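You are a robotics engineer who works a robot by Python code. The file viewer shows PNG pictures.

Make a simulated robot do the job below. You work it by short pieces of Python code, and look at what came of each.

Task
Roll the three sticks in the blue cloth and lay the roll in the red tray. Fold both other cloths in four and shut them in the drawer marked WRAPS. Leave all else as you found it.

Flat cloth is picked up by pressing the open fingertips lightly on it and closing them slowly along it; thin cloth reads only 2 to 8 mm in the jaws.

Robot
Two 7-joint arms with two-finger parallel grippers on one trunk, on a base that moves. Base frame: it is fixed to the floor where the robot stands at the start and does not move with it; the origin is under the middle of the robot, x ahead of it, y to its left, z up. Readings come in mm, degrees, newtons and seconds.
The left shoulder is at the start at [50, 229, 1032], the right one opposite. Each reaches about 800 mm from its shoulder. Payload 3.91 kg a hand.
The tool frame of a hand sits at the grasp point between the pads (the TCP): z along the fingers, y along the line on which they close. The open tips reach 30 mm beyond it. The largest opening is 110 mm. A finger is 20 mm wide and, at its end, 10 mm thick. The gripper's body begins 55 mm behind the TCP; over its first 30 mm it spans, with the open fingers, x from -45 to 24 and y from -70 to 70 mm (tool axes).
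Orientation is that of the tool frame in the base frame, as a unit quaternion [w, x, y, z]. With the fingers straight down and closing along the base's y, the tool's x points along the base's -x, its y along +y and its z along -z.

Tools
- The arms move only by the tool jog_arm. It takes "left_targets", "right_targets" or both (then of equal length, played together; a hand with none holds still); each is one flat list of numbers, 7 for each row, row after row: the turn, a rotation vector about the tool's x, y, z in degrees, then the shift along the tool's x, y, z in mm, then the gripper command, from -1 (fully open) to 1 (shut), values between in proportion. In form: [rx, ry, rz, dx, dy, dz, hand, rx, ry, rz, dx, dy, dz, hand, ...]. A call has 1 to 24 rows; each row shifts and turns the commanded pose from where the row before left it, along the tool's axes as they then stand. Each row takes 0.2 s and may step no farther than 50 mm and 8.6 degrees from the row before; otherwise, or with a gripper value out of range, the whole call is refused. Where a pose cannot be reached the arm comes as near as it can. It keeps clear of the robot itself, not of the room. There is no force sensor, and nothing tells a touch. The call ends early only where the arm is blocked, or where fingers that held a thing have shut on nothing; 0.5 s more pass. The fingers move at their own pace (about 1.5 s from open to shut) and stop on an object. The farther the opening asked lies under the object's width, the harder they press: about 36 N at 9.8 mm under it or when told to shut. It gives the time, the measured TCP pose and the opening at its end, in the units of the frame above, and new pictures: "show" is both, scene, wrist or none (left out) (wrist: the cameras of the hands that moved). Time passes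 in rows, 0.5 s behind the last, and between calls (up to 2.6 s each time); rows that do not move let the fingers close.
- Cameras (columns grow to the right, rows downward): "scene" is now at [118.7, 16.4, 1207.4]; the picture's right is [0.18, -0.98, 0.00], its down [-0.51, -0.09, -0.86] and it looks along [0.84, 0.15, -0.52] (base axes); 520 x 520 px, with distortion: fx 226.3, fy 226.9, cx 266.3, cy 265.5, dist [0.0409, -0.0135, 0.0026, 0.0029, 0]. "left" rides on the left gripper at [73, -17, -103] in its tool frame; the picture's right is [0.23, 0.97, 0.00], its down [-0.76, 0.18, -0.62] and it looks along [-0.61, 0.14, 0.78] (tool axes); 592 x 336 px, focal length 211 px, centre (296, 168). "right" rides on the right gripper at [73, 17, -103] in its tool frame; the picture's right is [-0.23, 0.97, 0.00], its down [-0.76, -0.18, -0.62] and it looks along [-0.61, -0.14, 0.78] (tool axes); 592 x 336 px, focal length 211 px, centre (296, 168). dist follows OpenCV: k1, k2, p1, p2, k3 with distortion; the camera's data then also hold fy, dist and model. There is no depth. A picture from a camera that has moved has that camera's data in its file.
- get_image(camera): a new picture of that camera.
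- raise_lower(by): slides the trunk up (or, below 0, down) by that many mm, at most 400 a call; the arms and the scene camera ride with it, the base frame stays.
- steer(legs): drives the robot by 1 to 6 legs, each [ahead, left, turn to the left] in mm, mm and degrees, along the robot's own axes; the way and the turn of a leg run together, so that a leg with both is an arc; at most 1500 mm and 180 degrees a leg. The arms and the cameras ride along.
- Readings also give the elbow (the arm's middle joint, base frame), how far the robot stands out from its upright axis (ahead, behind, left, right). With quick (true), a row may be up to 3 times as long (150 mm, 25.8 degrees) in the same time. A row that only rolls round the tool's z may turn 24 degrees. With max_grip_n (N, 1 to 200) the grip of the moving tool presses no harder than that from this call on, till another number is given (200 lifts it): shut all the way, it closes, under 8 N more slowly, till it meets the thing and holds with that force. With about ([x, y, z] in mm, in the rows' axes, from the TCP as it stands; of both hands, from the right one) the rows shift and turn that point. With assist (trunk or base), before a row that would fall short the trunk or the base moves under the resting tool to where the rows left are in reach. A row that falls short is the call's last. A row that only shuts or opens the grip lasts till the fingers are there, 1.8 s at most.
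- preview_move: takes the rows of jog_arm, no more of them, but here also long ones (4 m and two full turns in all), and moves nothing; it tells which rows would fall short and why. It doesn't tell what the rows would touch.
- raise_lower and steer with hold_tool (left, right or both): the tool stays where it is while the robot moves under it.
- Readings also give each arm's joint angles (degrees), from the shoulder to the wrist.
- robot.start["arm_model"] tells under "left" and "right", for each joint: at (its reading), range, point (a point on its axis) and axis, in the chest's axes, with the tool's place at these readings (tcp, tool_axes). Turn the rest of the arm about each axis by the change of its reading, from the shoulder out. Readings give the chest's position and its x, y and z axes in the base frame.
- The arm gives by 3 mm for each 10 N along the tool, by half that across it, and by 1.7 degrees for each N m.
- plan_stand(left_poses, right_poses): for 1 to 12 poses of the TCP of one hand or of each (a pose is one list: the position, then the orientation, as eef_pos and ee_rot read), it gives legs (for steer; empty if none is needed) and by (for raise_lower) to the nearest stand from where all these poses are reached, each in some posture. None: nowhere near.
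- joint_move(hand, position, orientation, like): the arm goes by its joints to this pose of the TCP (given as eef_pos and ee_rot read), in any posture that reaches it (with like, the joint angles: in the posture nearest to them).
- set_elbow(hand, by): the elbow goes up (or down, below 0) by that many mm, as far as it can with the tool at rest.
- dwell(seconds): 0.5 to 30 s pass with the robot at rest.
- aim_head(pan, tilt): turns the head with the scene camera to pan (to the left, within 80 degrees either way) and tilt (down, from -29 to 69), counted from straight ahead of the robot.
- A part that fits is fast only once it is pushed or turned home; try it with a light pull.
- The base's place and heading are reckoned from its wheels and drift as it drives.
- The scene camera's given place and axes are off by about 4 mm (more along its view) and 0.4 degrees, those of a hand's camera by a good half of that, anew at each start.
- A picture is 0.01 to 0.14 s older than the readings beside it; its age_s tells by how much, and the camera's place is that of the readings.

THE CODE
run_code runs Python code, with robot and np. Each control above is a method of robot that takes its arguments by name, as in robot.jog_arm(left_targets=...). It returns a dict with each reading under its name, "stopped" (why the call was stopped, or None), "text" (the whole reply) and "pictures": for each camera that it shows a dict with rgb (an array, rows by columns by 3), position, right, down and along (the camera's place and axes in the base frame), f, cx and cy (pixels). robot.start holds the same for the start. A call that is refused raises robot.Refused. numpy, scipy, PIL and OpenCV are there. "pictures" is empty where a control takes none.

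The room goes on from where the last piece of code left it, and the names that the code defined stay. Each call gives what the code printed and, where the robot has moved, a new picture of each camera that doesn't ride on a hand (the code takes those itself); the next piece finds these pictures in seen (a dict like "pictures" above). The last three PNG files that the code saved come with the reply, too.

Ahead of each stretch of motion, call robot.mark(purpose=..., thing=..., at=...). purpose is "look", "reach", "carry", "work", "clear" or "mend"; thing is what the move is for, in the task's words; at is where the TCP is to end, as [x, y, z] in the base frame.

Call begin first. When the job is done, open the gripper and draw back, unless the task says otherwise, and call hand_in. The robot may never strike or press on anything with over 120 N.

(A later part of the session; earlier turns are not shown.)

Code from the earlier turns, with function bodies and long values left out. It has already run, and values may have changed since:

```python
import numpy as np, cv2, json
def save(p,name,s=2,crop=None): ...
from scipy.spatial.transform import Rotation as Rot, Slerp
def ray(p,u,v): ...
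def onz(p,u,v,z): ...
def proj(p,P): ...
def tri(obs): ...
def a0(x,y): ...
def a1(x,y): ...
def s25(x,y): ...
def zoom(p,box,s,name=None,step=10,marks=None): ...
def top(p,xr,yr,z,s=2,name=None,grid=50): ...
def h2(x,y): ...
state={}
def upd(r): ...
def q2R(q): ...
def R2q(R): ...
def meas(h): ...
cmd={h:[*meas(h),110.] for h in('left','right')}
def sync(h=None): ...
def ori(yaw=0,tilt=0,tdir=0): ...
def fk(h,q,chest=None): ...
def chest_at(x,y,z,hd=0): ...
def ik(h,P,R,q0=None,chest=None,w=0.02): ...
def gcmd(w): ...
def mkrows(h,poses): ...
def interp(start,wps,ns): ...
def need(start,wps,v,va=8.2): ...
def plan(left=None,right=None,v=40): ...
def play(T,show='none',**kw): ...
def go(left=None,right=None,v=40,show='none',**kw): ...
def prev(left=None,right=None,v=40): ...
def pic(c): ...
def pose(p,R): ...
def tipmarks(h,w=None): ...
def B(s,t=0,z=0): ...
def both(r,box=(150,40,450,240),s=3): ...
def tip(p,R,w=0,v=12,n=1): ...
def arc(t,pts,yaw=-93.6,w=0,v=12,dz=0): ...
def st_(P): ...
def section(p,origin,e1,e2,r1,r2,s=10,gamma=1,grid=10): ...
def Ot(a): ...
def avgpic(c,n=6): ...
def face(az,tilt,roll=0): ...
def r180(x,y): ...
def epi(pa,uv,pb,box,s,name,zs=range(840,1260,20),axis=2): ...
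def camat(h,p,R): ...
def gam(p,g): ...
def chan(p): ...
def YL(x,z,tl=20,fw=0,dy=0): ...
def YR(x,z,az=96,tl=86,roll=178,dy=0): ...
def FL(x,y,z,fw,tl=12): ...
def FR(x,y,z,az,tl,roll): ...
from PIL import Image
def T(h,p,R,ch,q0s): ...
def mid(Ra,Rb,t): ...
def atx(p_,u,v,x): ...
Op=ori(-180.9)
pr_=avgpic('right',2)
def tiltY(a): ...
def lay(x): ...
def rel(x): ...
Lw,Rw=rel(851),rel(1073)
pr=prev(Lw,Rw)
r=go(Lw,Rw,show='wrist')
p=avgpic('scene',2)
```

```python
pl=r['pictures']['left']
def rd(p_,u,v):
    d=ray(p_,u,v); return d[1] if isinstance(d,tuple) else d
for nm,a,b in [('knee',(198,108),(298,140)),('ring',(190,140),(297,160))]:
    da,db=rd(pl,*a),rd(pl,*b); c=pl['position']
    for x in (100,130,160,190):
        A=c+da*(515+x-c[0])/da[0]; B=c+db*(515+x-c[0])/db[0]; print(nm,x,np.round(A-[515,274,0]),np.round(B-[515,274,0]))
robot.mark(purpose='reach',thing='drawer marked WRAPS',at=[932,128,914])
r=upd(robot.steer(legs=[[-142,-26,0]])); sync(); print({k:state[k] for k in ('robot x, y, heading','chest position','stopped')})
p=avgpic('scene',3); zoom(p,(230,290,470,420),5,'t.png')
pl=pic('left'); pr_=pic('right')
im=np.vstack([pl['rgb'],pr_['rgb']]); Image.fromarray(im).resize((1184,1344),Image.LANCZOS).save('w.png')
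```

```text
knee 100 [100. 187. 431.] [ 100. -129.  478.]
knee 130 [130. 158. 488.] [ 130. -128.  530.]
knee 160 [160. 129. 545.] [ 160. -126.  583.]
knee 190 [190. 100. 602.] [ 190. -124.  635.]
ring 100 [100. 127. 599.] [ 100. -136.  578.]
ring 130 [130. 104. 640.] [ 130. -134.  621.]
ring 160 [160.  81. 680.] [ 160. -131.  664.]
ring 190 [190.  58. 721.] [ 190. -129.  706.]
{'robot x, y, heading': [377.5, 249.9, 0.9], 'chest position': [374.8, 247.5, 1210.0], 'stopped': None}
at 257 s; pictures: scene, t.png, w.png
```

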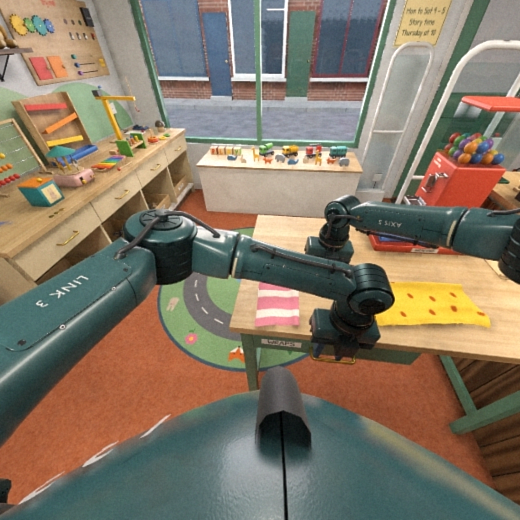

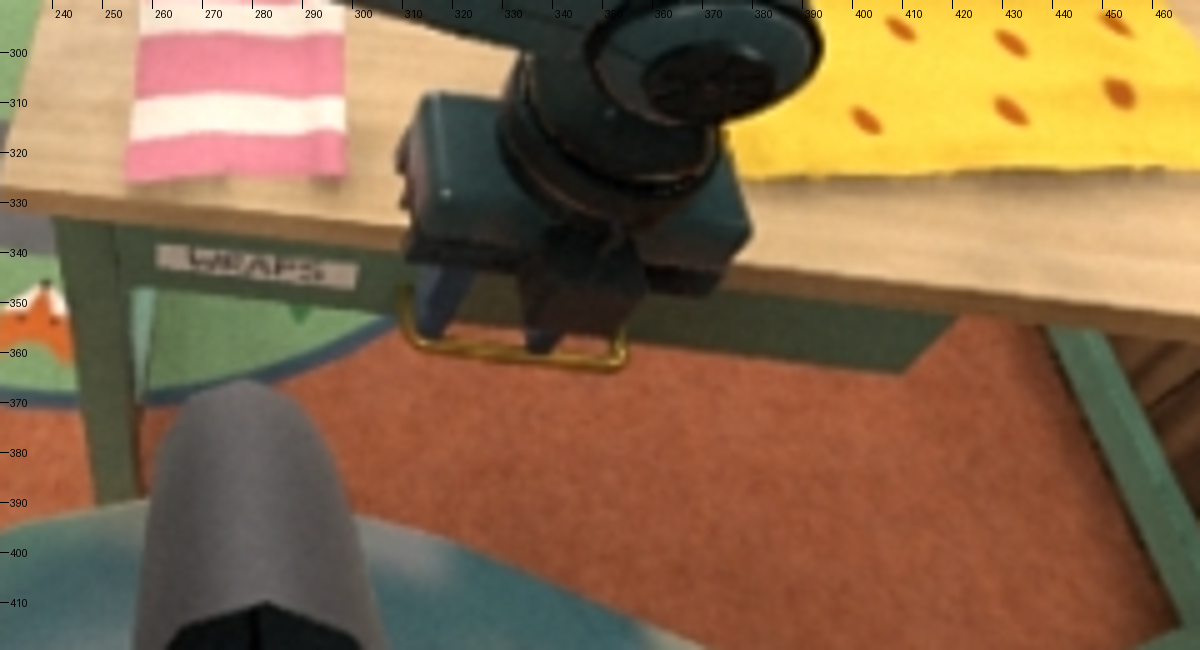

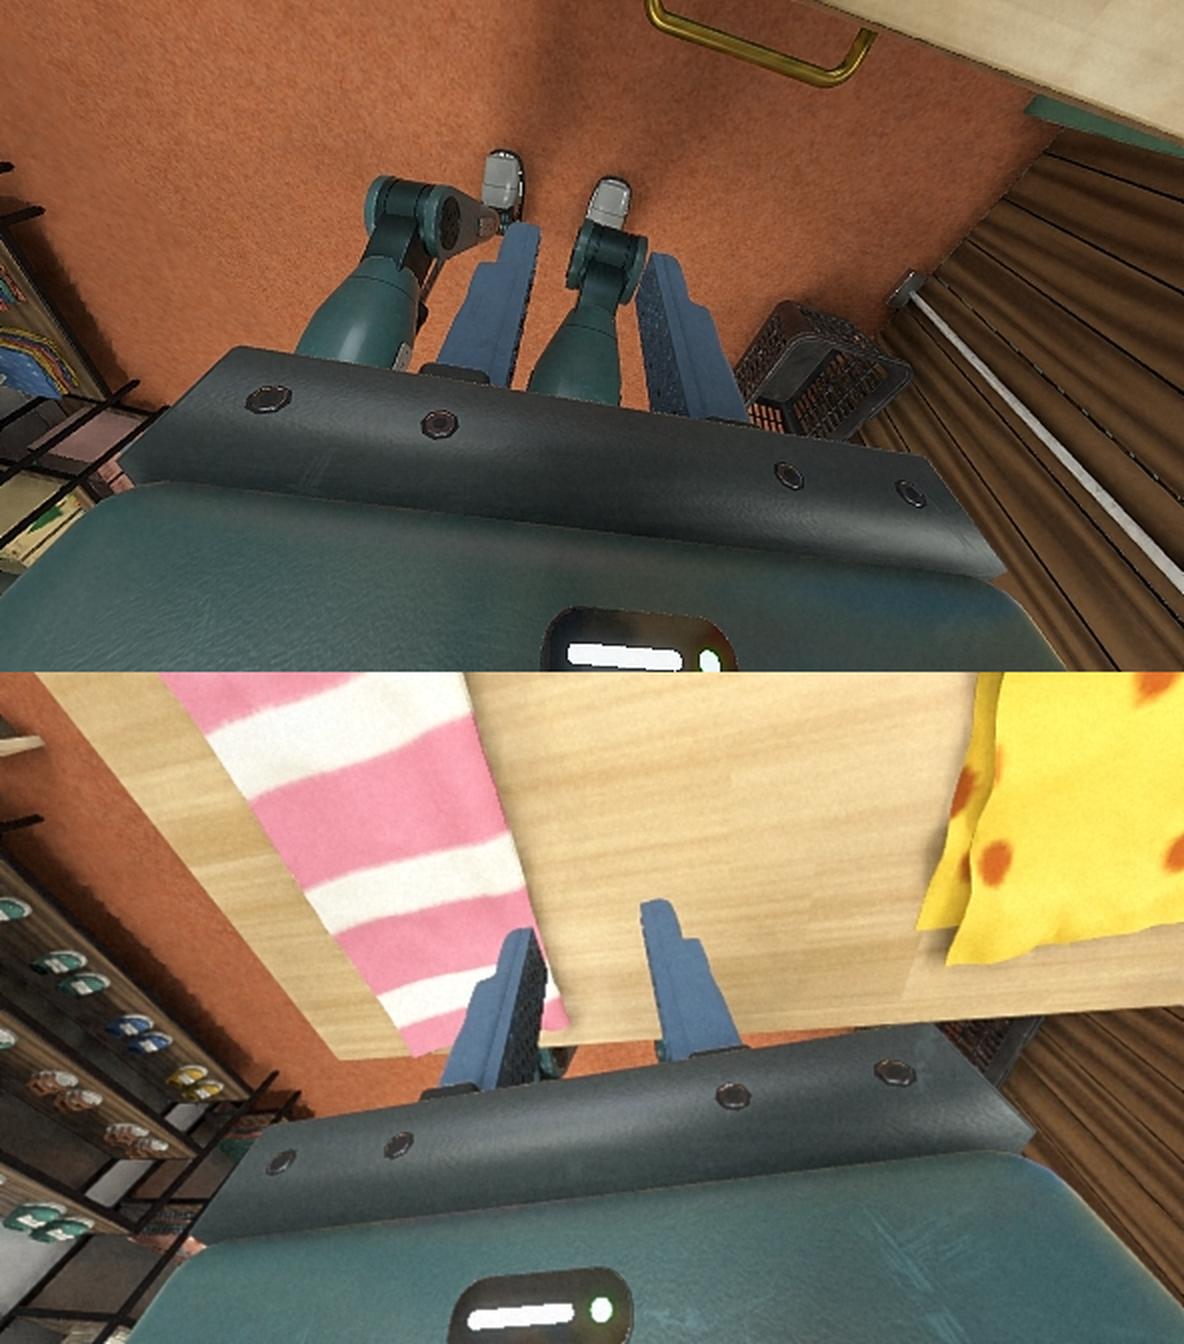

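```python
print(tri([(pl,655/2,19/2),(p,312.3,358.3)]),tri([(pl,838/2,77/2),(p,353.6,362.6)]))
print('panel br',[np.round(onz(p,410.5,364,z)) for z in (660,675,690)],'bl',[np.round(onz(p,254,347,z)) for z in (660,675,690)])
print('post',[np.round(onz(p,309.6,348,z)) for z in (700,708,715)])
print('edge',np.round(onz(p,230,326.5,802)),np.round(onz(p,460,350.5,802)))
def path_ik(h,wps,ch=None,n=6):
    q=np.array(state[h+'_joint angles'],float); P0,R0=cmd[h][0].copy(),cmd[h][1]
    for w in wps:
        P1=P0 if w[0] is None else np.array(w[0],float); R1=R0 if w[1] is None else w[1]
        for t in np.linspace(0,1,n+1)[1:]:
            q,e,el=ik(h,P0+(P1-P0)*t,mid(R0,R1,t),q0=q,chest=ch)
        print(h,np.round(P1),np.round(q),round(e,1),'elbow',np.round(el)); P0,R0=P1,R1
for roll in (90,-90):
    R=face(30,80,roll); print(roll,np.round(R.apply([1,0,0]),2))
```

```text
(array([787.6, 131.3, 706. ]), [array([-0.9, -0.7]), array([0.4, 0.2])]) (array([783.4,  14.5, 705.4]), [array([-0.8, -0.1]), array([ 0.3, -0.1])])
panel br [array([ 811., -171.,  660.]), array([ 804., -162.,  675.]), array([ 797., -153.,  690.])] bl [array([836., 310., 660.]), array([828., 309., 675.]), array([821., 308., 690.])]
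post [array([822., 136., 700.]), array([818., 138., 708.]), array([814., 139., 715.])]
edge [822. 371. 802.] [ 789. -223.  802.]
90 [ 0.5 -0.9  0. ]
-90 [-0.5  0.9 -0. ]
at 257 s; pictures: none, as the robot has not moved
```

```python
Rh=face(30,80,90); dz=Rh.apply([0,0,1]); G=np.array([776,55,707.]); Ud=np.array([np.cos(np.radians(-3.2)),np.sin(np.radians(-3.2)),0])
Rw=[([850,-10,925],face(80,35,90),45,40),([705,-25,835],face(55,68,90),45,40),(G-62*dz,Rh,45,35)]
ext=[(G,Rh,45,20),(G-210*Ud,Rh,0,20)]
path_ik('right',Rw+ext)
pr=prev(None,Rw+ext)
```

```text
right [850. -10. 925.] [ 74.  65. -93.  94. -66.  53.  26.] 0.0 elbow [ 576. -251. 1169.]
right [705. -25. 835.] [ 12.  80. -70. 106.  27.  29. -72.] 0.0 elbow [ 454. -282. 1141.]
right [723.  24. 718.] [  -6.   46.  -55.   82.   51.   39. -105.] 0.0 elbow [ 419. -194.  984.]
right [776.  55. 707.] [   2.   39.  -57.   75.   50.   35. -103.] 0.0 elbow [ 451. -163.  960.]
right [566.  67. 707.] [ -25.   43.  -57.   86.   49.   52. -118.] 0.0 elbow [ 341. -182.  990.]
30 rows; right hand would fall short: row 14, 15 (row 14: the arm would meet the robot's body; short by 38.0 mm and 0.0 degrees; the last pose is in reach with the trunk moved by -200.0 mm; with assist the robot looks for a place from which the rows are in reach)
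at 257 s; pictures: scene
```

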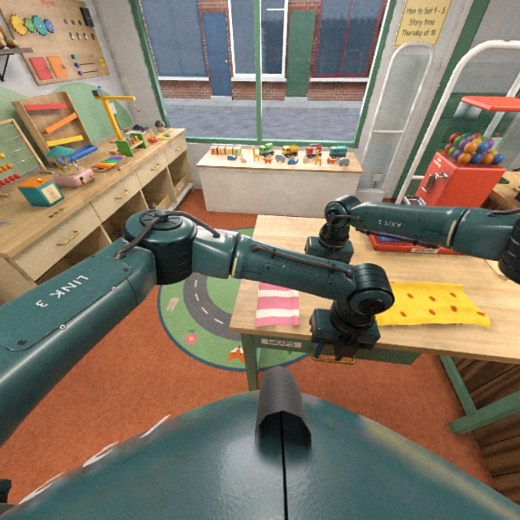

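```python
for az,gy,tl in ((40,45,85),(48,45,88),(55,45,88)):
    Rh=face(az,tl,90); dz=Rh.apply([0,0,1]); G=np.array([779,gy,707.])
    Rw=[([850,-10,925],face(80,35,90),45,40),([715,-35,835],face(60,70,90),45,40),(G-[50,12,-5],Rh,45,35)]
    ext=[(G,Rh,45,30),(G-215*Ud,Rh,0,40)]
    print(az); pr=prev(None,Rw+ext)
```

```text
40
23 rows; right hand would fall short: row 23 (row 23: the arm would meet the robot's body; short by 22.0 mm and 0.0 degrees; the last pose is in reach with the trunk moved by -100.0 mm; with assist the robot looks for a place from which the rows are in reach)
48
23 rows; every row is in reach
55
23 rows; every row is in reach
at 257 s; pictures: scene
```

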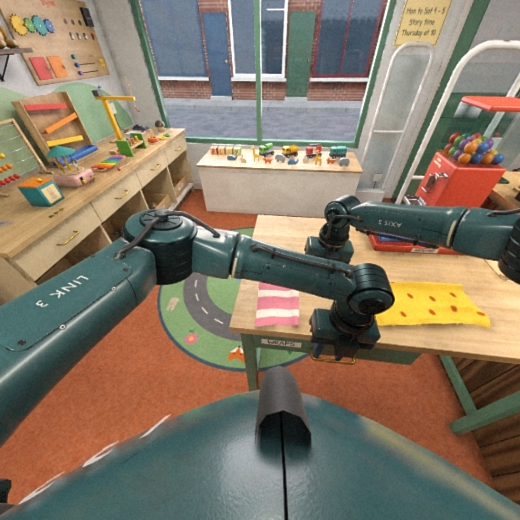

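```python
Rh=face(48,88,90); dz=Rh.apply([0,0,1]); G=np.array([779,45,706.])
Rw=[([850,-10,925],face(80,35,90),45,40),([715,-35,835],face(60,70,90),45,40),(G-[50,25,-2],Rh,45,35)]
robot.mark(purpose='reach',thing='drawer marked WRAPS',at=G.tolist())
r=go(None,Rw,show='wrist')
pr_=r['pictures']['right']; pl=pic('left')
bar=np.array([[787.6,131,706],[782,14,705.5],[785,73,706]])
zoom(pr_,(0,0,592,336),2.5,'w.png',50,marks=bar); zoom(pl,(200,0,592,200),3,'a.png',50,marks=bar)
```

```text
right at [729.2  20.2 707.7] err [ 0.2  0.2 -0.3] rot err 0.3 w 43.7 q [8, 44, -69, 62, 28, 58, -80] elbow [472.1, -183.0, 977.9]
at 260 s; pictures: scene, w.png, a.png
```

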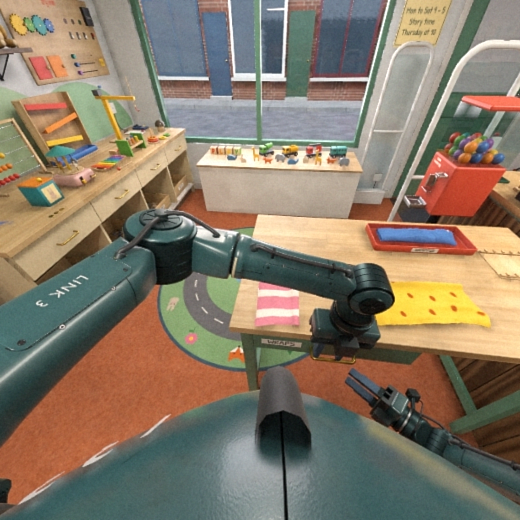

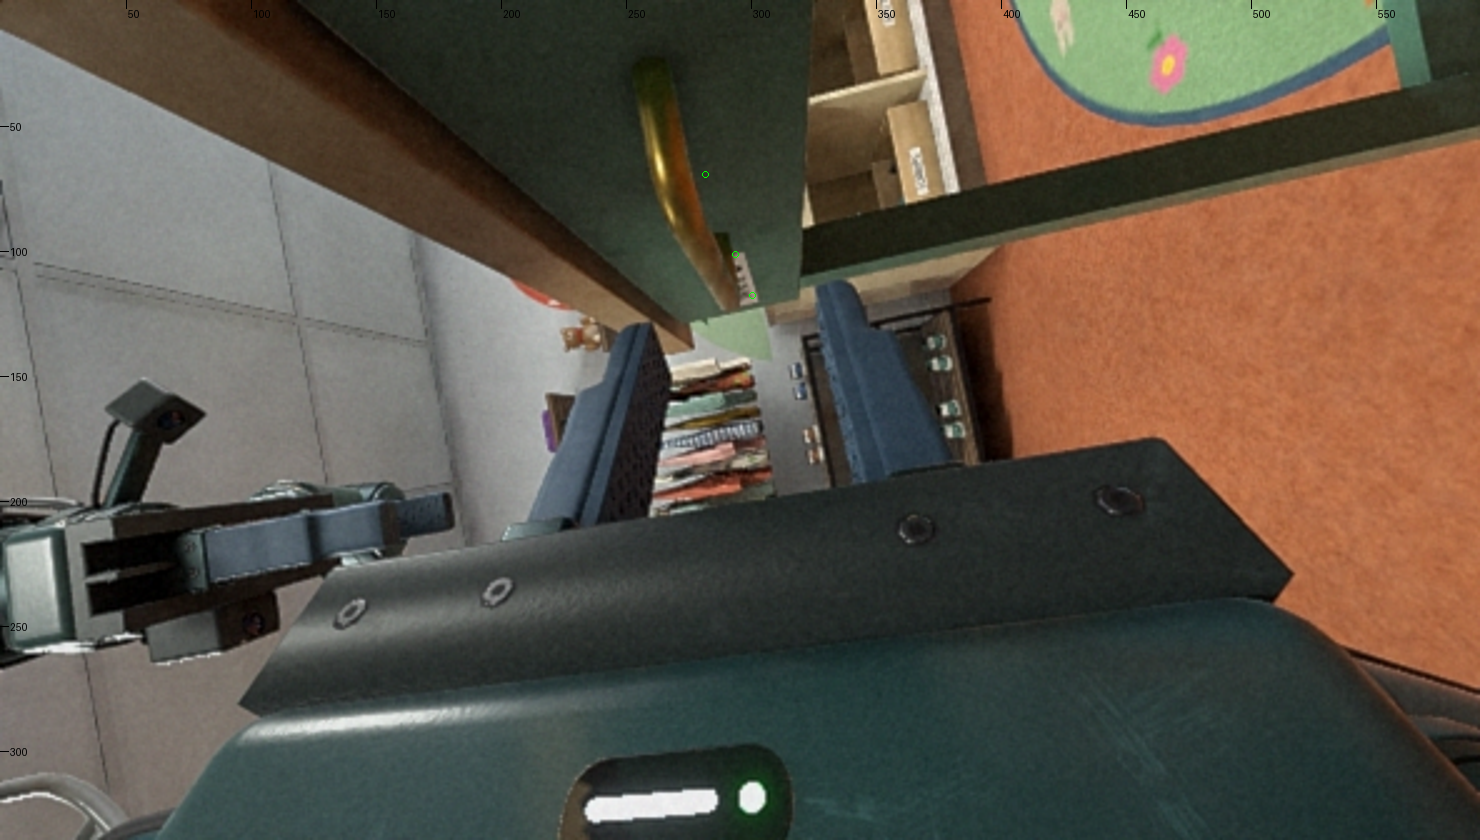

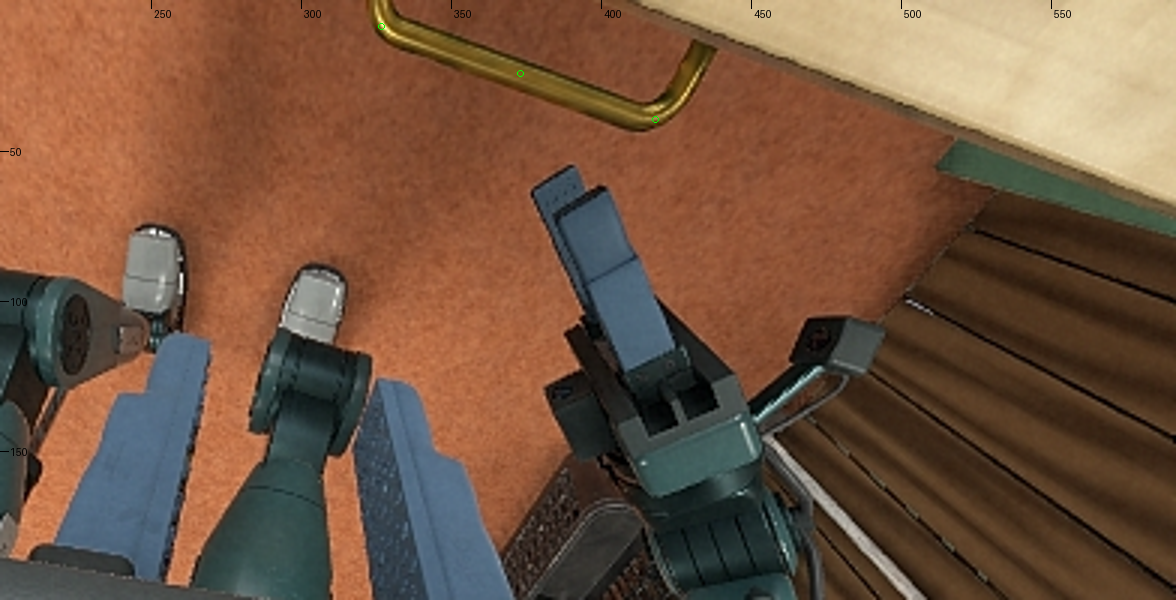

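```python
a=tri([(pl,655/2,19/2),(pr_,293,121)]); b=tri([(pl,838/2,77/2),(pr_,269.5,74)]); print(a,b)
print('post base',np.round(onz(pr_,260,26,711.5)))
G=np.array([778,47,711.3])
r=go(None,[(G,Rh,45,20),(None,None,0,10,1)],show='wrist',max_grip_n=40)
pr_=r['pictures']['right']; pl=pic('left')
zoom(pr_,(100,0,500,240),2.5,'w.png',50); zoom(pl,(200,0,592,200),3,'a.png',50)
```

```text
(array([786.2, 130.3, 715. ]), [array([-0.3,  0.6]), array([-0.1, -0.5])]) (array([783. ,  16.9, 713.7]), [array([-0.2,  0.2]), array([-0.2, -0.4])])
post base [802.   2. 712.]
right at [778.6  47.1 714.2] err [0.6 0.1 2.9] rot err 1.5 w 10.2 q [14, 39, -69, 58, 26, 56, -76] elbow [499.0, -160.8, 967.0]
at 263 s; pictures: scene, w.png, a.png
```

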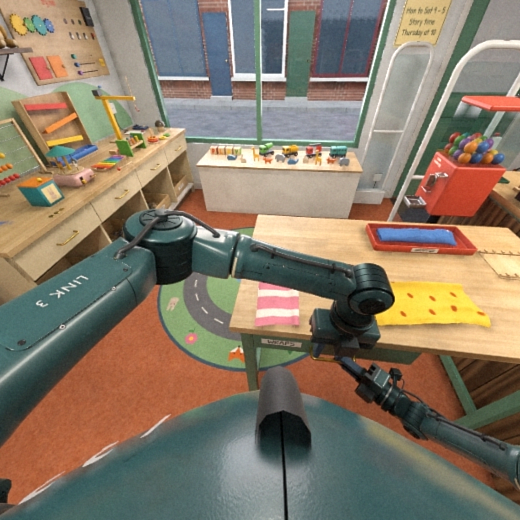

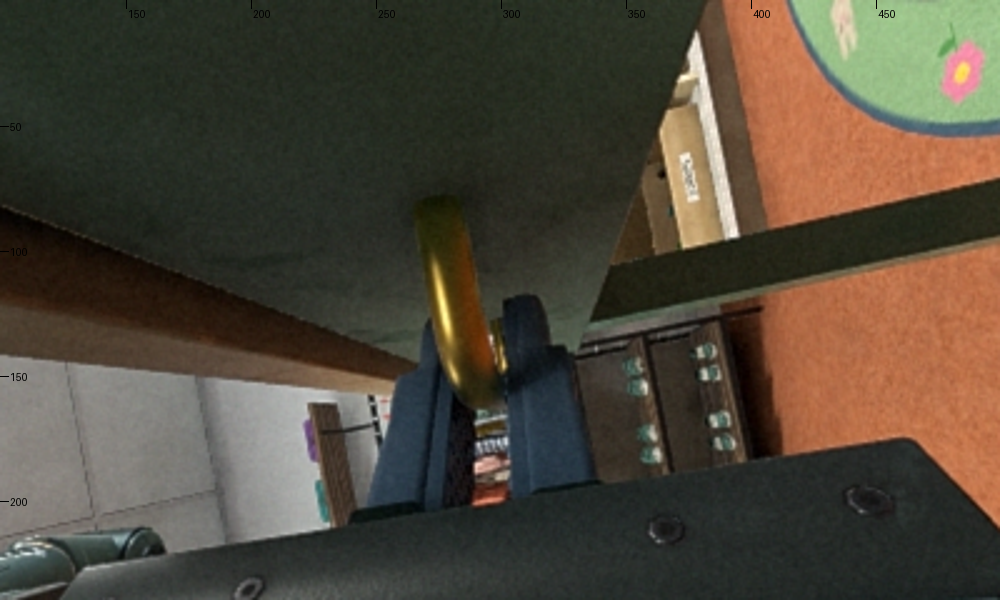

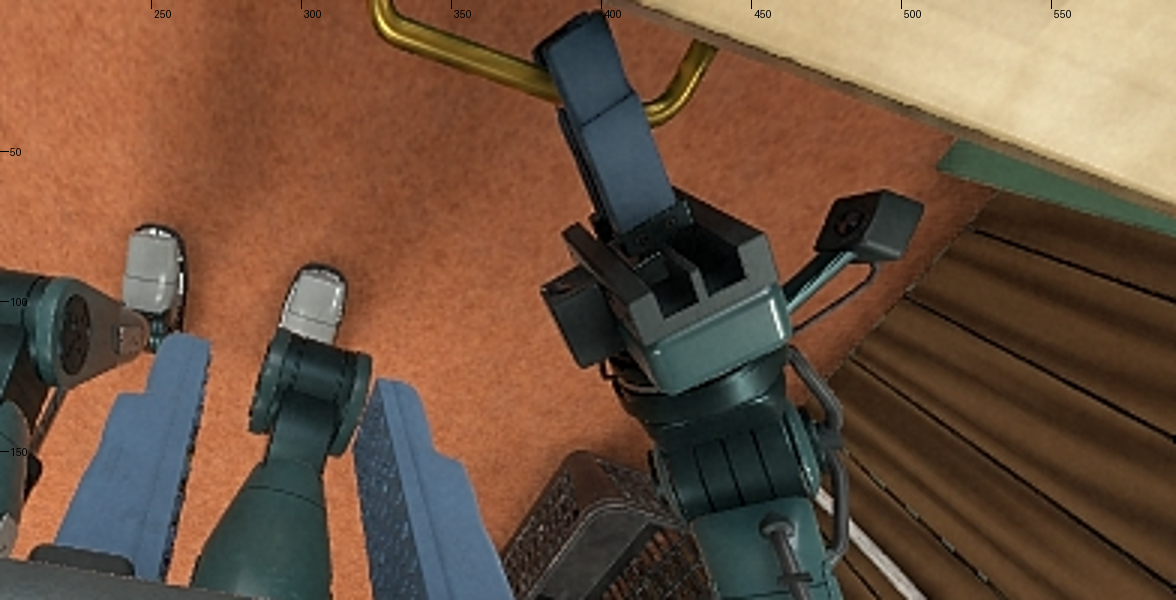

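```python
G=np.array([778.5,47,714.5])
robot.mark(purpose='work',thing='drawer marked WRAPS',at=(G-210*Ud).tolist())
r=go(None,[(G-12*Ud,Rh,0,6),(G-60*Ud,Rh,0,12)],show='wrist')
e=meas('right')[0]-cmd['right'][0]
if not r['stopped'] and np.linalg.norm(e)<6 and state['right_width']>8:
    pl=pic('left'); zoom(pl,(0,0,592,336),2,'a.png',50)
    r=go(None,[(G-210*Ud,Rh,0,20)],show='wrist')
pl=pic('left'); zoom(pl,(0,0,592,336),2.5,'w.png',50)
p=avgpic('scene',2); zoom(p,(230,290,470,420),5,'t.png')
```

```text
right at [725.7  49.9 714.3] err [ 7.1 -0.4 -0.2] rot err 1.5 w 9.9 q [7, 43, -68, 66, 30, 55, -83] elbow [467.0, -178.1, 974.2]
at 264 s; pictures: scene, w.png, t.png
```

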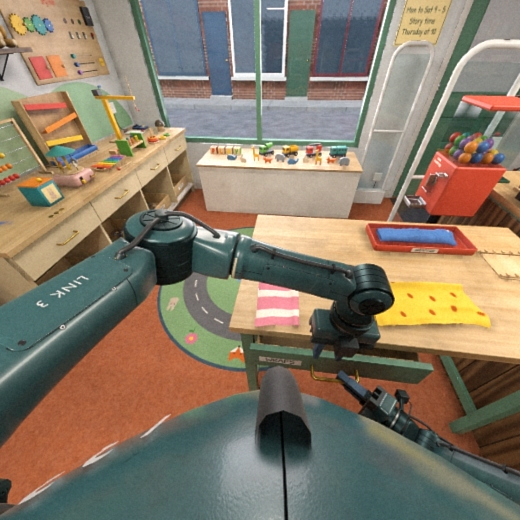

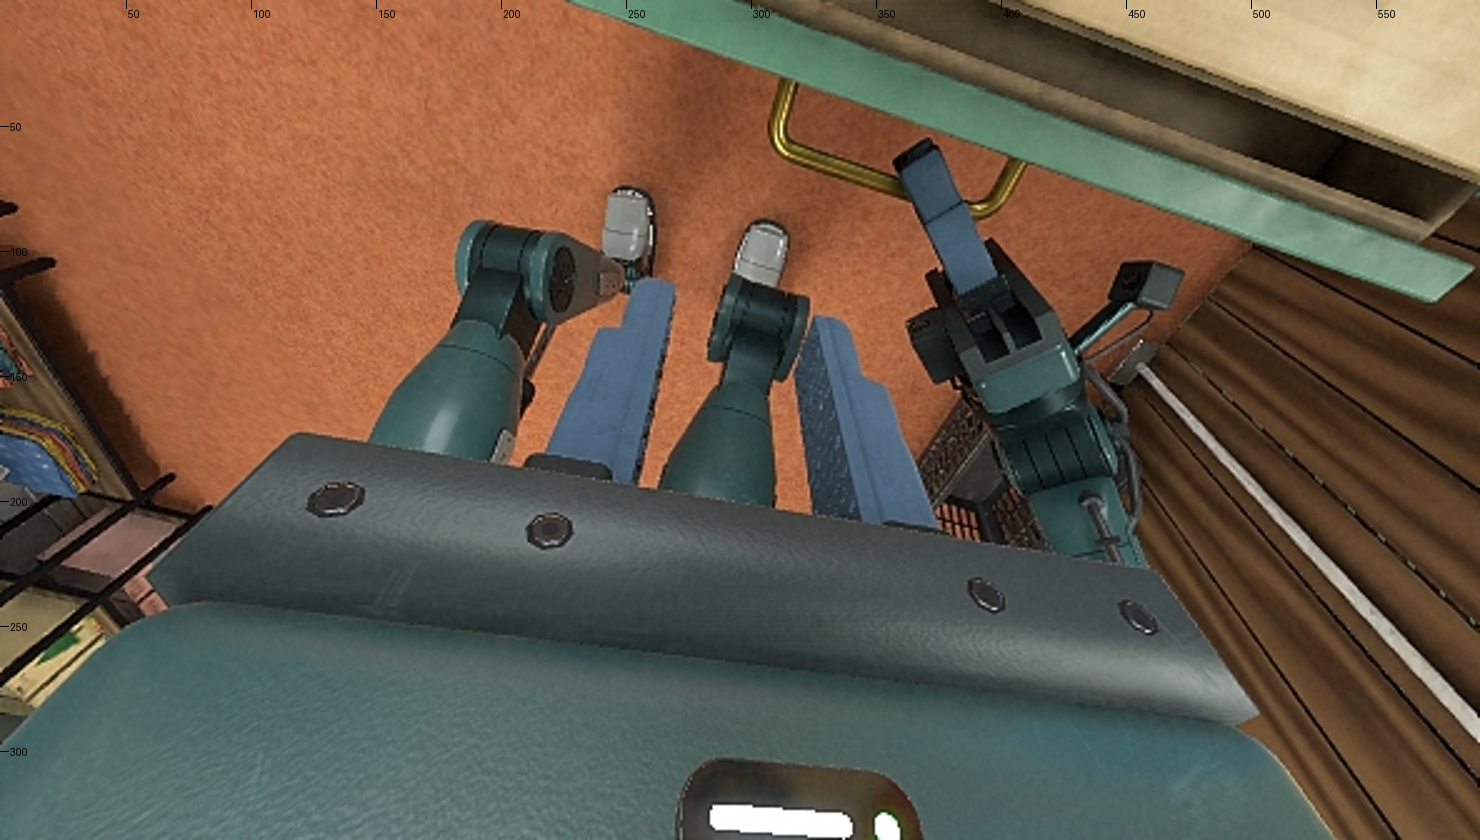

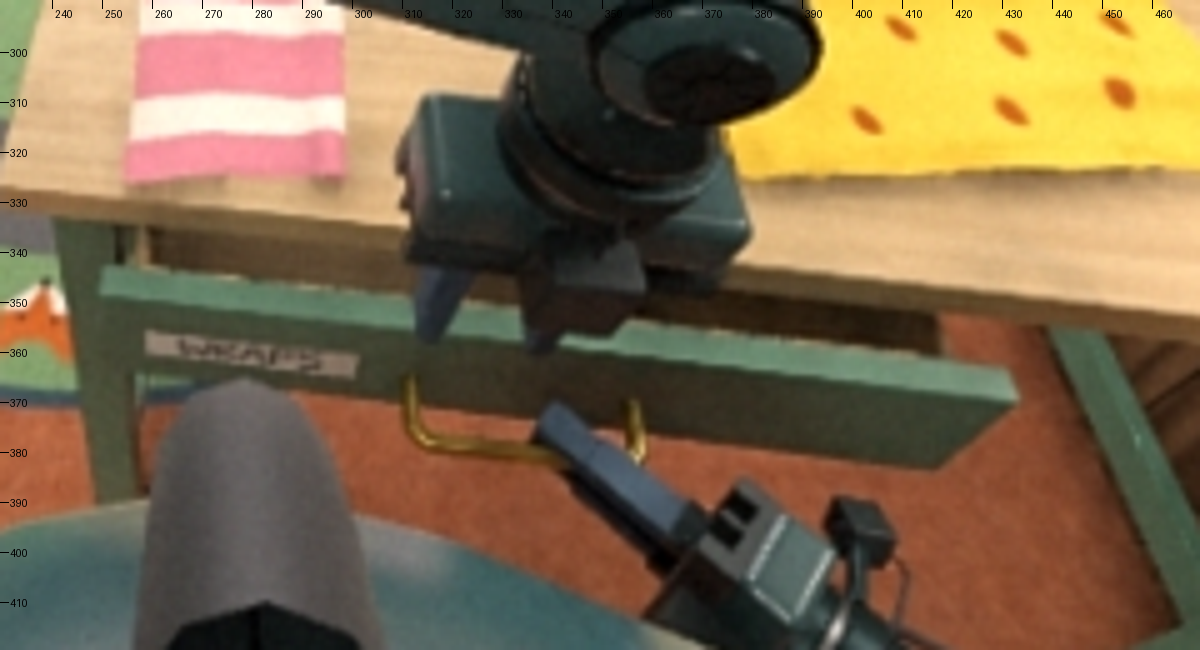

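```python
pr=prev(None,[(G-228*Ud,Rh,0,20)])
D=228 if 'every row' in pr['text'] else 215
r=go(None,[(G-D*Ud,Rh,0,20)],show='wrist')
pl=avgpic('left',2); zoom(pl,(0,0,592,336),2.5,'w.png',50)
p=avgpic('scene',2); zoom(p,(230,290,520,480),4,'t.png')
```

```text
9 rows; right hand would fall short: row 9 (row 9: the arm would meet the robot's body; short by 8.0 mm and 0.0 degrees; the last pose is in reach with the trunk moved by -150.0 mm; with assist the robot looks for a place from which the rows are in reach)
right at [572.5  58.6 714.3] err [ 8.7 -0.4 -0.2] rot err 1.7 w 9.9 q [-13, 47, -67, 77, 32, 62, -100] elbow [389.0, -196.0, 988.8]
at 266 s; pictures: scene, w.png, t.png
```

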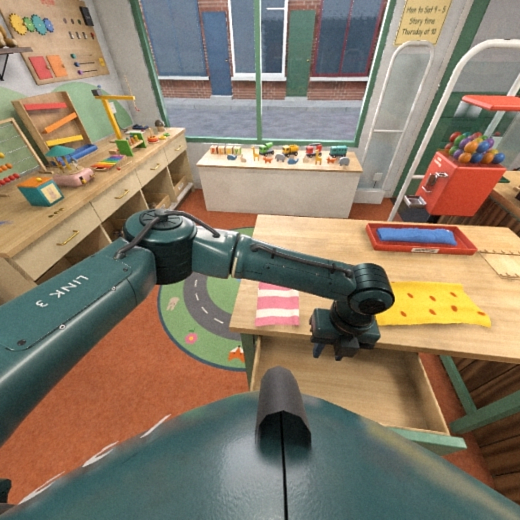

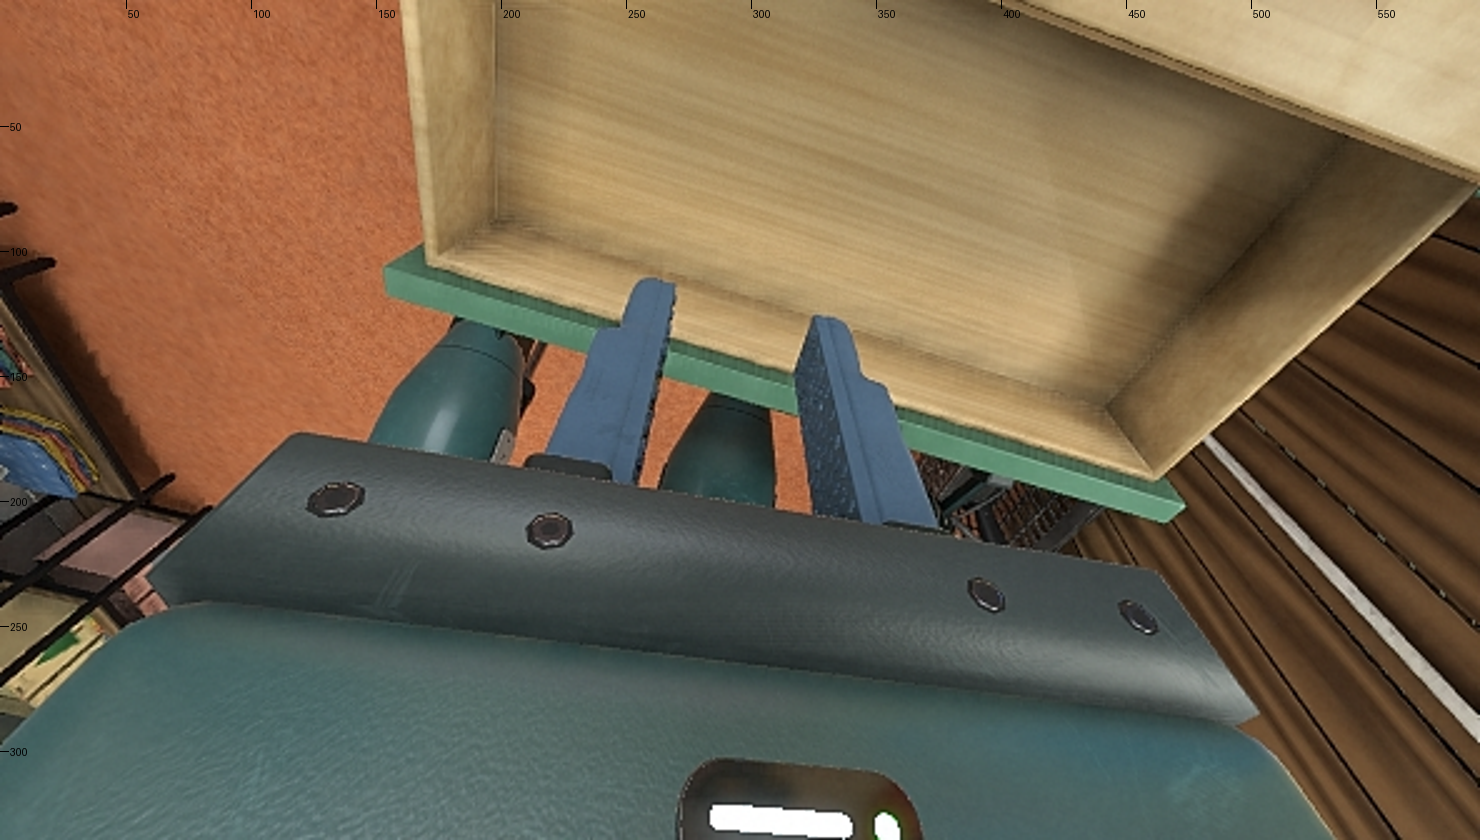

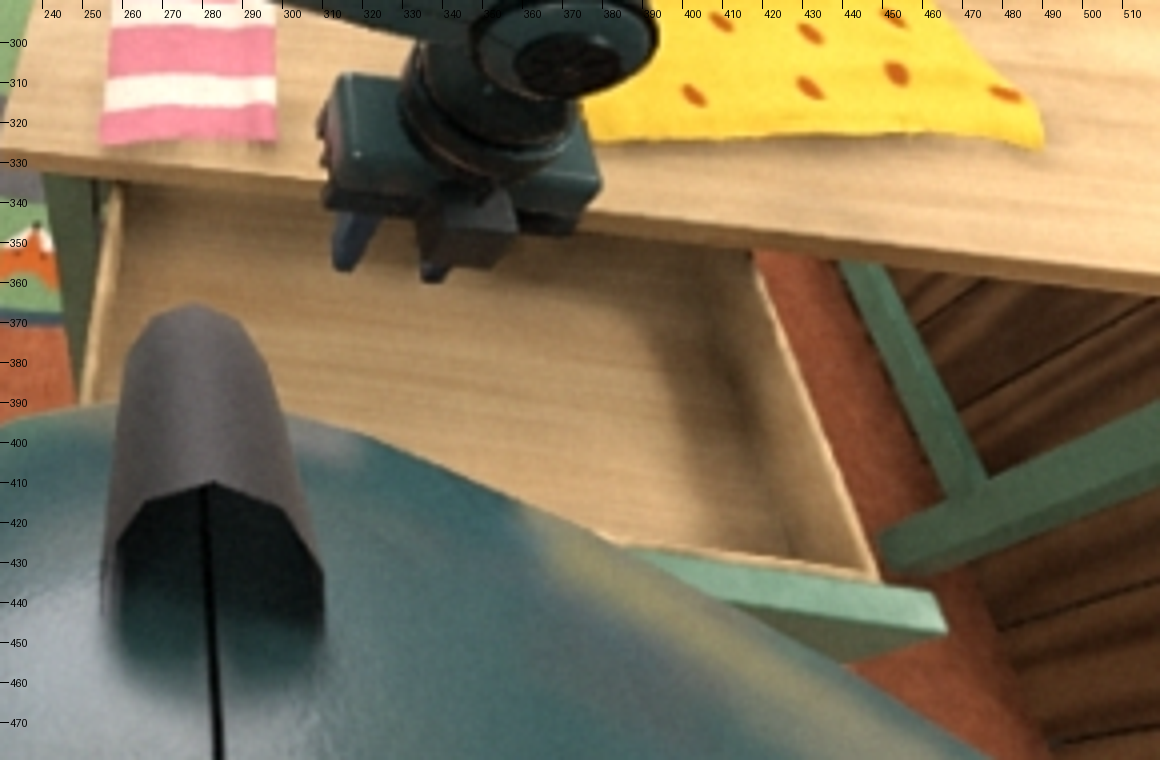

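```python
A=tri([(pl,466,208.5),(p,466,447)]);B=tri([(pl,473.3,202),(p,462,437.5)]);C=tri([(pl,464,190.5),(p,449,434.5)]);print(A,B,C,sep='\n')
zt=C[0][2]
print('box top inner R',np.round(onz(pl,460.5,189,zt)),'inner L',np.round(onz(pl,175,103,zt)),'outer L',np.round(onz(pl,169.5,105,zt)))
print('panel L',np.round(onz(pl,153.5,118,A[0][2])),np.round(onz(pl,153.5,106.5,A[0][2])))
for z in (660,670,680,690): print(z,np.round(onz(pl,443,162,z)),np.round(onz(pl,198,88,z)),np.round(onz(pl,198,0,z)),np.round(onz(pl,538,54,z)))
print('wall L far',np.round(onz(pl,166,0,zt)),'wall R far',np.round(onz(pl,585,72,zt)))
```

```text
(array([ 597.5, -147. ,  772.1]), [array([-1. , -0.3]), array([ 0.5, -0.3])])
(array([ 612.8, -147.3,  772.5]), [array([-0.9, -0.2]), array([ 0.4, -0.3])])
(array([ 619.8, -133.4,  758.7]), [array([-1.8, -0.4]), array([ 0.9, -0.5])])
box top inner R [ 621. -130.  759.] inner L [649. 299. 759.] outer L [644. 307. 759.]
panel L [626. 323. 772.] [644. 320. 772.]
660 [ 608. -157.  660.] [635. 315. 660.] [759. 306. 660.] [ 801. -167.  660.]
670 [ 613. -149.  670.] [639. 310. 670.] [760. 301. 670.] [ 800. -158.  670.]
680 [ 618. -141.  680.] [643. 305. 680.] [761. 297. 680.] [ 800. -150.  680.]
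690 [ 623. -133.  690.] [648. 300. 690.] [762. 292. 690.] [ 800. -141.  690.]
wall L far [760. 292. 759.] wall R far [ 794. -140.  759.]
at 266 s; pictures: none, as the robot has not moved
```

```python
OL=ori(-90,9,-90); OR_=ori(90,9,90)
hl=np.array([958,292,875.])-OL.apply([0,0,30]); hr=np.array([958,180,875.])-OR_.apply([0,0,30])
P0=meas('right')[0]
Rup=face(45,75,90)
Rw=[(P0,Rh,40,10,2),(P0+[-28,-45,0],Rh,42,25),([560,-20,830],Rup,48,40),([660,0,930],face(35,65,90),50,40)]
Lw=[(None,None,None,10,2),([725,165,917],ori(-170,5,90),40,25),([800,270,915],ori(-135,3,-90),46,40),(hl,OL,50,40)]
pr=prev(Lw,Rw); path_ik('left',Lw); path_ik('right',Rw)
qa,_,_=ik('right',np.array([660,0,930.]),face(35,65,90),q0=[0,70,-70,115,40,20,-90])
qb,e,el=ik('right',hr,OR_,q0=[75,25,-100,60,80,-70,-50]); print(np.round(qa),np.round(qb),e,el)
for t in np.linspace(0,1,9):
    P,R,pts=fk('right',qa+(qb-qa)*t); print(np.round(P),np.round(P+R.apply([0,0,30])),np.round(R.apply([0,0,1]),2),np.round(pts[5]))
```

```text
16 rows; every row is in reach
left [715. 131. 915.] [  83.  -11. -103.   84.   84.  -84.  -86.] 0.0 elbow [ 722.  405. 1167.]
left [725. 165. 917.] [  83.   -4. -102.   90.   84.  -83.  -75.] 0.0 elbow [ 729.  442. 1170.]
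left [800. 270. 915.] [  82.   19. -100.   96.   82.  -76.  -58.] 0.0 elbow [ 718.  563. 1166.]
left [958. 297. 905.] [ 79.   9. -92.  51.  91. -74. -50.] 0.0 elbow [ 725.  508. 1148.]
right [572.  59. 714.] [ -13.   48.  -67.   78.   32.   60. -100.] 0.0 elbow [ 391. -200.  992.]
right [544.  14. 714.] [-15.  52. -67.  74.  31.  68. -99.] 0.0 elbow [ 384. -213. 1007.]
right [560. -20. 830.] [ -25.   81.  -62.  113.   53.   52. -114.] 0.0 elbow [ 414. -285. 1147.]
right [660.   0. 930.] [ -16.   98.  -52.  140.  102.   37. -138.] 0.0 elbow [ 453. -290. 1233.]
[   2.   97.  -69.  140.  102.   34. -139.] [ 78.  15. -92.  56.  90. -74. -49.] 0.003219517046332415 [ 727.5  -39.5 1147. ]
[660.  -0. 930.] [682.  16. 917.] [ 0.7  0.5 -0.4] [ 519.  -99. 1010.]
[689.  12. 884.] [709.  30. 870.] [ 0.7  0.6 -0.5] [ 563. -100.  971.]
[723.  33. 843.] [740.  53. 828.] [ 0.6  0.7 -0.5] [616. -90. 941.]
[761.  61. 813.] [774.  81. 795.] [ 0.4  0.7 -0.6] [677. -70. 923.]
[802.  90. 795.] [812. 111. 776.] [ 0.3  0.7 -0.7] [743. -39. 921.]
[845. 119. 794.] [850. 138. 771.] [ 0.2  0.6 -0.8] [809.  -1. 937.]
[887. 143. 810.] [889. 159. 785.] [ 0.1  0.5 -0.8] [870.  44. 972.]
[926. 162. 847.] [927. 172. 819.] [ 0.   0.4 -0.9] [ 921.   93. 1024.]
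[958. 175. 905.] [958. 180. 875.] [ 0.   0.2 -1. ] [ 958.  146. 1092.]
at 266 s; pictures: scene
```

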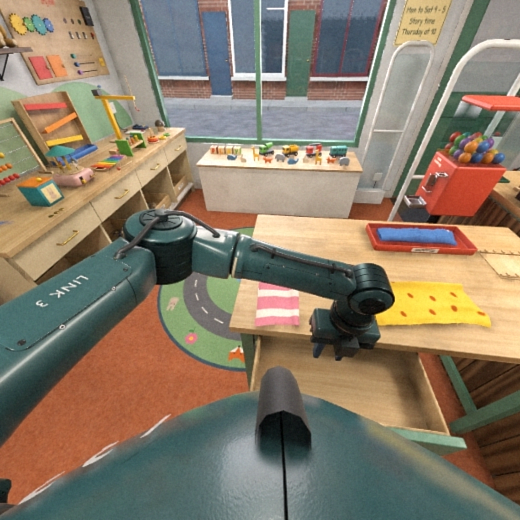

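```python
for Pa,Ra,Pb in [([720,20,1000],face(48,72,90),[900,120,985]),([760,40,1000],face(50,70,90),[900,110,960]),([780,50,990],face(50,72,90),[890,100,950])]:
    qa,ea,_=ik('right',np.array(Pa,float),Ra,q0=[40,70,-85,120,80,20,-110])
    qb,e,el=ik('right',np.array(Pb,float),ori(75,14,80),q0=[75,35,-95,80,80,-70,-50]); print(np.round(qa),round(ea,1),np.round(qb),round(e,1))
    for t in np.linspace(0,1,6):
        P,R,pts=fk('right',qa+(qb-qa)*t); print('  ',np.round(P),np.round(P+R.apply([0,0,30])),np.round(R.apply([0,0,1]),2),np.round(pts[5]))
```

```text
[ 38.  97. -80. 137.  66.  14. -95.] 0.0 [ 83.  37. -87.  88.  91. -76. -24.] 0.0
   [ 720.   20. 1000.] [739.  41. 991.] [ 0.6  0.7 -0.3] [ 599. -114. 1059.]
   [774.  23. 955.] [791.  42. 940.] [ 0.6  0.7 -0.5] [ 663. -102. 1046.]
   [822.  38. 928.] [837.  56. 909.] [ 0.5  0.6 -0.6] [ 730.  -75. 1050.]
   [861.  62. 924.] [872.  78. 901.] [ 0.3  0.5 -0.8] [ 795.  -36. 1073.]
   [888.  91. 943.] [894. 103. 916.] [ 0.2  0.4 -0.9] [ 851.   15. 1113.]
   [900. 120. 985.] [901. 127. 956.] [ 0.   0.2 -1. ] [ 892.   75. 1169.]
[ 50.  89. -84. 132.  57.   4. -82.] 0.1 [ 81.  38. -88.  87.  90. -74. -26.] 0.0
   [ 760.   40. 1000.] [778.  62. 990.] [ 0.6  0.7 -0.3] [ 645.  -97. 1065.]
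   [810.  38. 962.] [828.  57. 946.] [ 0.6  0.6 -0.5] [ 701.  -82. 1060.]
   [851.  46. 937.] [866.  63. 917.] [ 0.5  0.6 -0.7] [ 756.  -57. 1065.]
   [879.  62. 928.] [891.  76. 903.] [ 0.4  0.5 -0.8] [ 808.  -24. 1081.]
   [896.  84. 935.] [902.  95. 908.] [ 0.2  0.4 -0.9] [ 855.   17. 1108.]
   [900. 110. 960.] [901. 117. 931.] [ 0.   0.2 -1. ] [ 892.   65. 1144.]
[ 52.  84. -86. 128.  69.   6. -95.] 0.1 [ 79.  40. -88.  90.  89. -73. -26.] 0.0
   [780.  50. 990.] [798.  72. 981.] [ 0.6  0.7 -0.3] [ 664.  -88. 1049.]
   [817.  56. 955.] [833.  76. 940.] [ 0.6  0.7 -0.5] [ 713.  -72. 1049.]
   [847.  65. 932.] [861.  83. 912.] [ 0.5  0.6 -0.7] [ 761.  -49. 1057.]
   [870.  76. 923.] [880.  91. 899.] [ 0.3  0.5 -0.8] [ 807.  -20. 1075.]
   [884.  88. 929.] [890.  99. 902.] [ 0.2  0.4 -0.9] [ 848.   15. 1101.]
   [890. 100. 950.] [891. 107. 921.] [ 0.   0.2 -1. ] [ 882.   55. 1134.]
at 266 s; pictures: none, as the robot has not moved
```

```python
Rw=[(P0,Rh,40,10,2),(P0+[-30,-45,0],Rh,42,25),([565,-20,850],face(47,78,90),48,40),([745,25,980],face(50,72,90),50,40)]
pr=prev(Lw,Rw)
if 'every row' in pr['text']:
    robot.mark(purpose='clear',thing='drawer marked WRAPS',at=[745,25,980])
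    r=go(Lw,Rw,max_grip_n=200)
```

```text
16 rows; every row is in reach
left at [957.5 297.1 904.3] err [-0.5  0.4 -0.3] rot err 0.2 w 51.1 q [78, 9, -92, 50, 90, -74, -50] elbow [724.0, 507.9, 1147.0]
right at [745.3  25.3 979.9] err [ 0.3  0.3 -0.1] rot err 0.2 w 49.9 q [-4, 90, -37, 130, 55, 13, -84] elbow [447.0, -291.0, 1198.9]
at 270 s; pictures: scene
```

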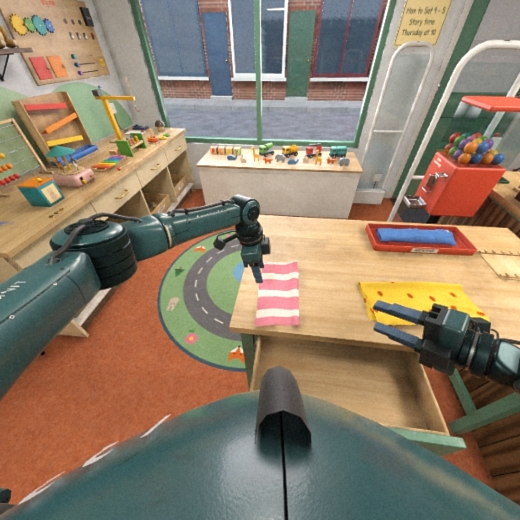

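```python
qa=np.array(state['right_joint angles']); Pb=np.array([890,100,955.]); Rb=ori(75,14,80)
qb,e,el=ik('right',Pb,Rb,q0=[70,40,-78,90,80,-72,-28]); print(np.round(qb),e)
zs=[]
for t in np.linspace(0,1,7):
    P,R,pts=fk('right',qa+(qb-qa)*t); zs.append((P+R.apply([0,0,30]))[2]); print('  ',np.round(P),np.round(P+R.apply([0,0,30])),np.round(R.apply([0,0,1]),2),np.round(pts[5]))
def quat(R): x,y,z,w=R.as_quat(); return [w,x,y,z]
if min(zs)>860:
    robot.mark(purpose='reach',thing='pink cloth',at=Pb.tolist())
    r=upd(robot.joint_move(hand='right',position=Pb.tolist(),orientation=quat(Rb),like=qb.tolist())); sync('right')
    print(state['right_joint angles'],state['right_eef_pos'],r['stopped'])
    p=avgpic('scene',2); top(p,(780,1150),(0,420),803,2.2,'t.png')
    pl=avgpic('left',2); top(pl,(780,1150),(0,420),804,2.2,'a.png')
    pr_=avgpic('right',2); top(pr_,(780,1150),(0,420),804,2.2,'b.png')
```

```text
[ 73.  40. -78.  90.  84. -79. -26.] 0.0011686670341575763
   [745.  25. 980.] [764.  47. 970.] [ 0.6  0.7 -0.3] [ 629. -113. 1038.]
   [789.   5. 944.] [808.  23. 931.] [ 0.7  0.6 -0.4] [ 664. -112. 1027.]
   [823.   6. 915.] [841.  23. 898.] [ 0.6  0.6 -0.6] [ 707.  -98. 1023.]
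   [850.  26. 898.] [865.  41. 877.] [ 0.5  0.5 -0.7] [ 754.  -73. 1030.]
   [870.  55. 898.] [880.  69. 874.] [ 0.3  0.5 -0.8] [ 803.  -37. 1051.]
   [883.  82. 917.] [888.  94. 890.] [ 0.2  0.4 -0.9] [ 847.    7. 1088.]
   [890. 100. 955.] [891. 107. 926.] [ 0.   0.2 -1. ] [ 882.   55. 1139.]
[73.8, 39.9, -79.5, 90.0, 84.5, -77.9, -25.9] [889.2, 100.2, 955.4] None
at 273 s; pictures: scene, t.png, a.png, b.png
```

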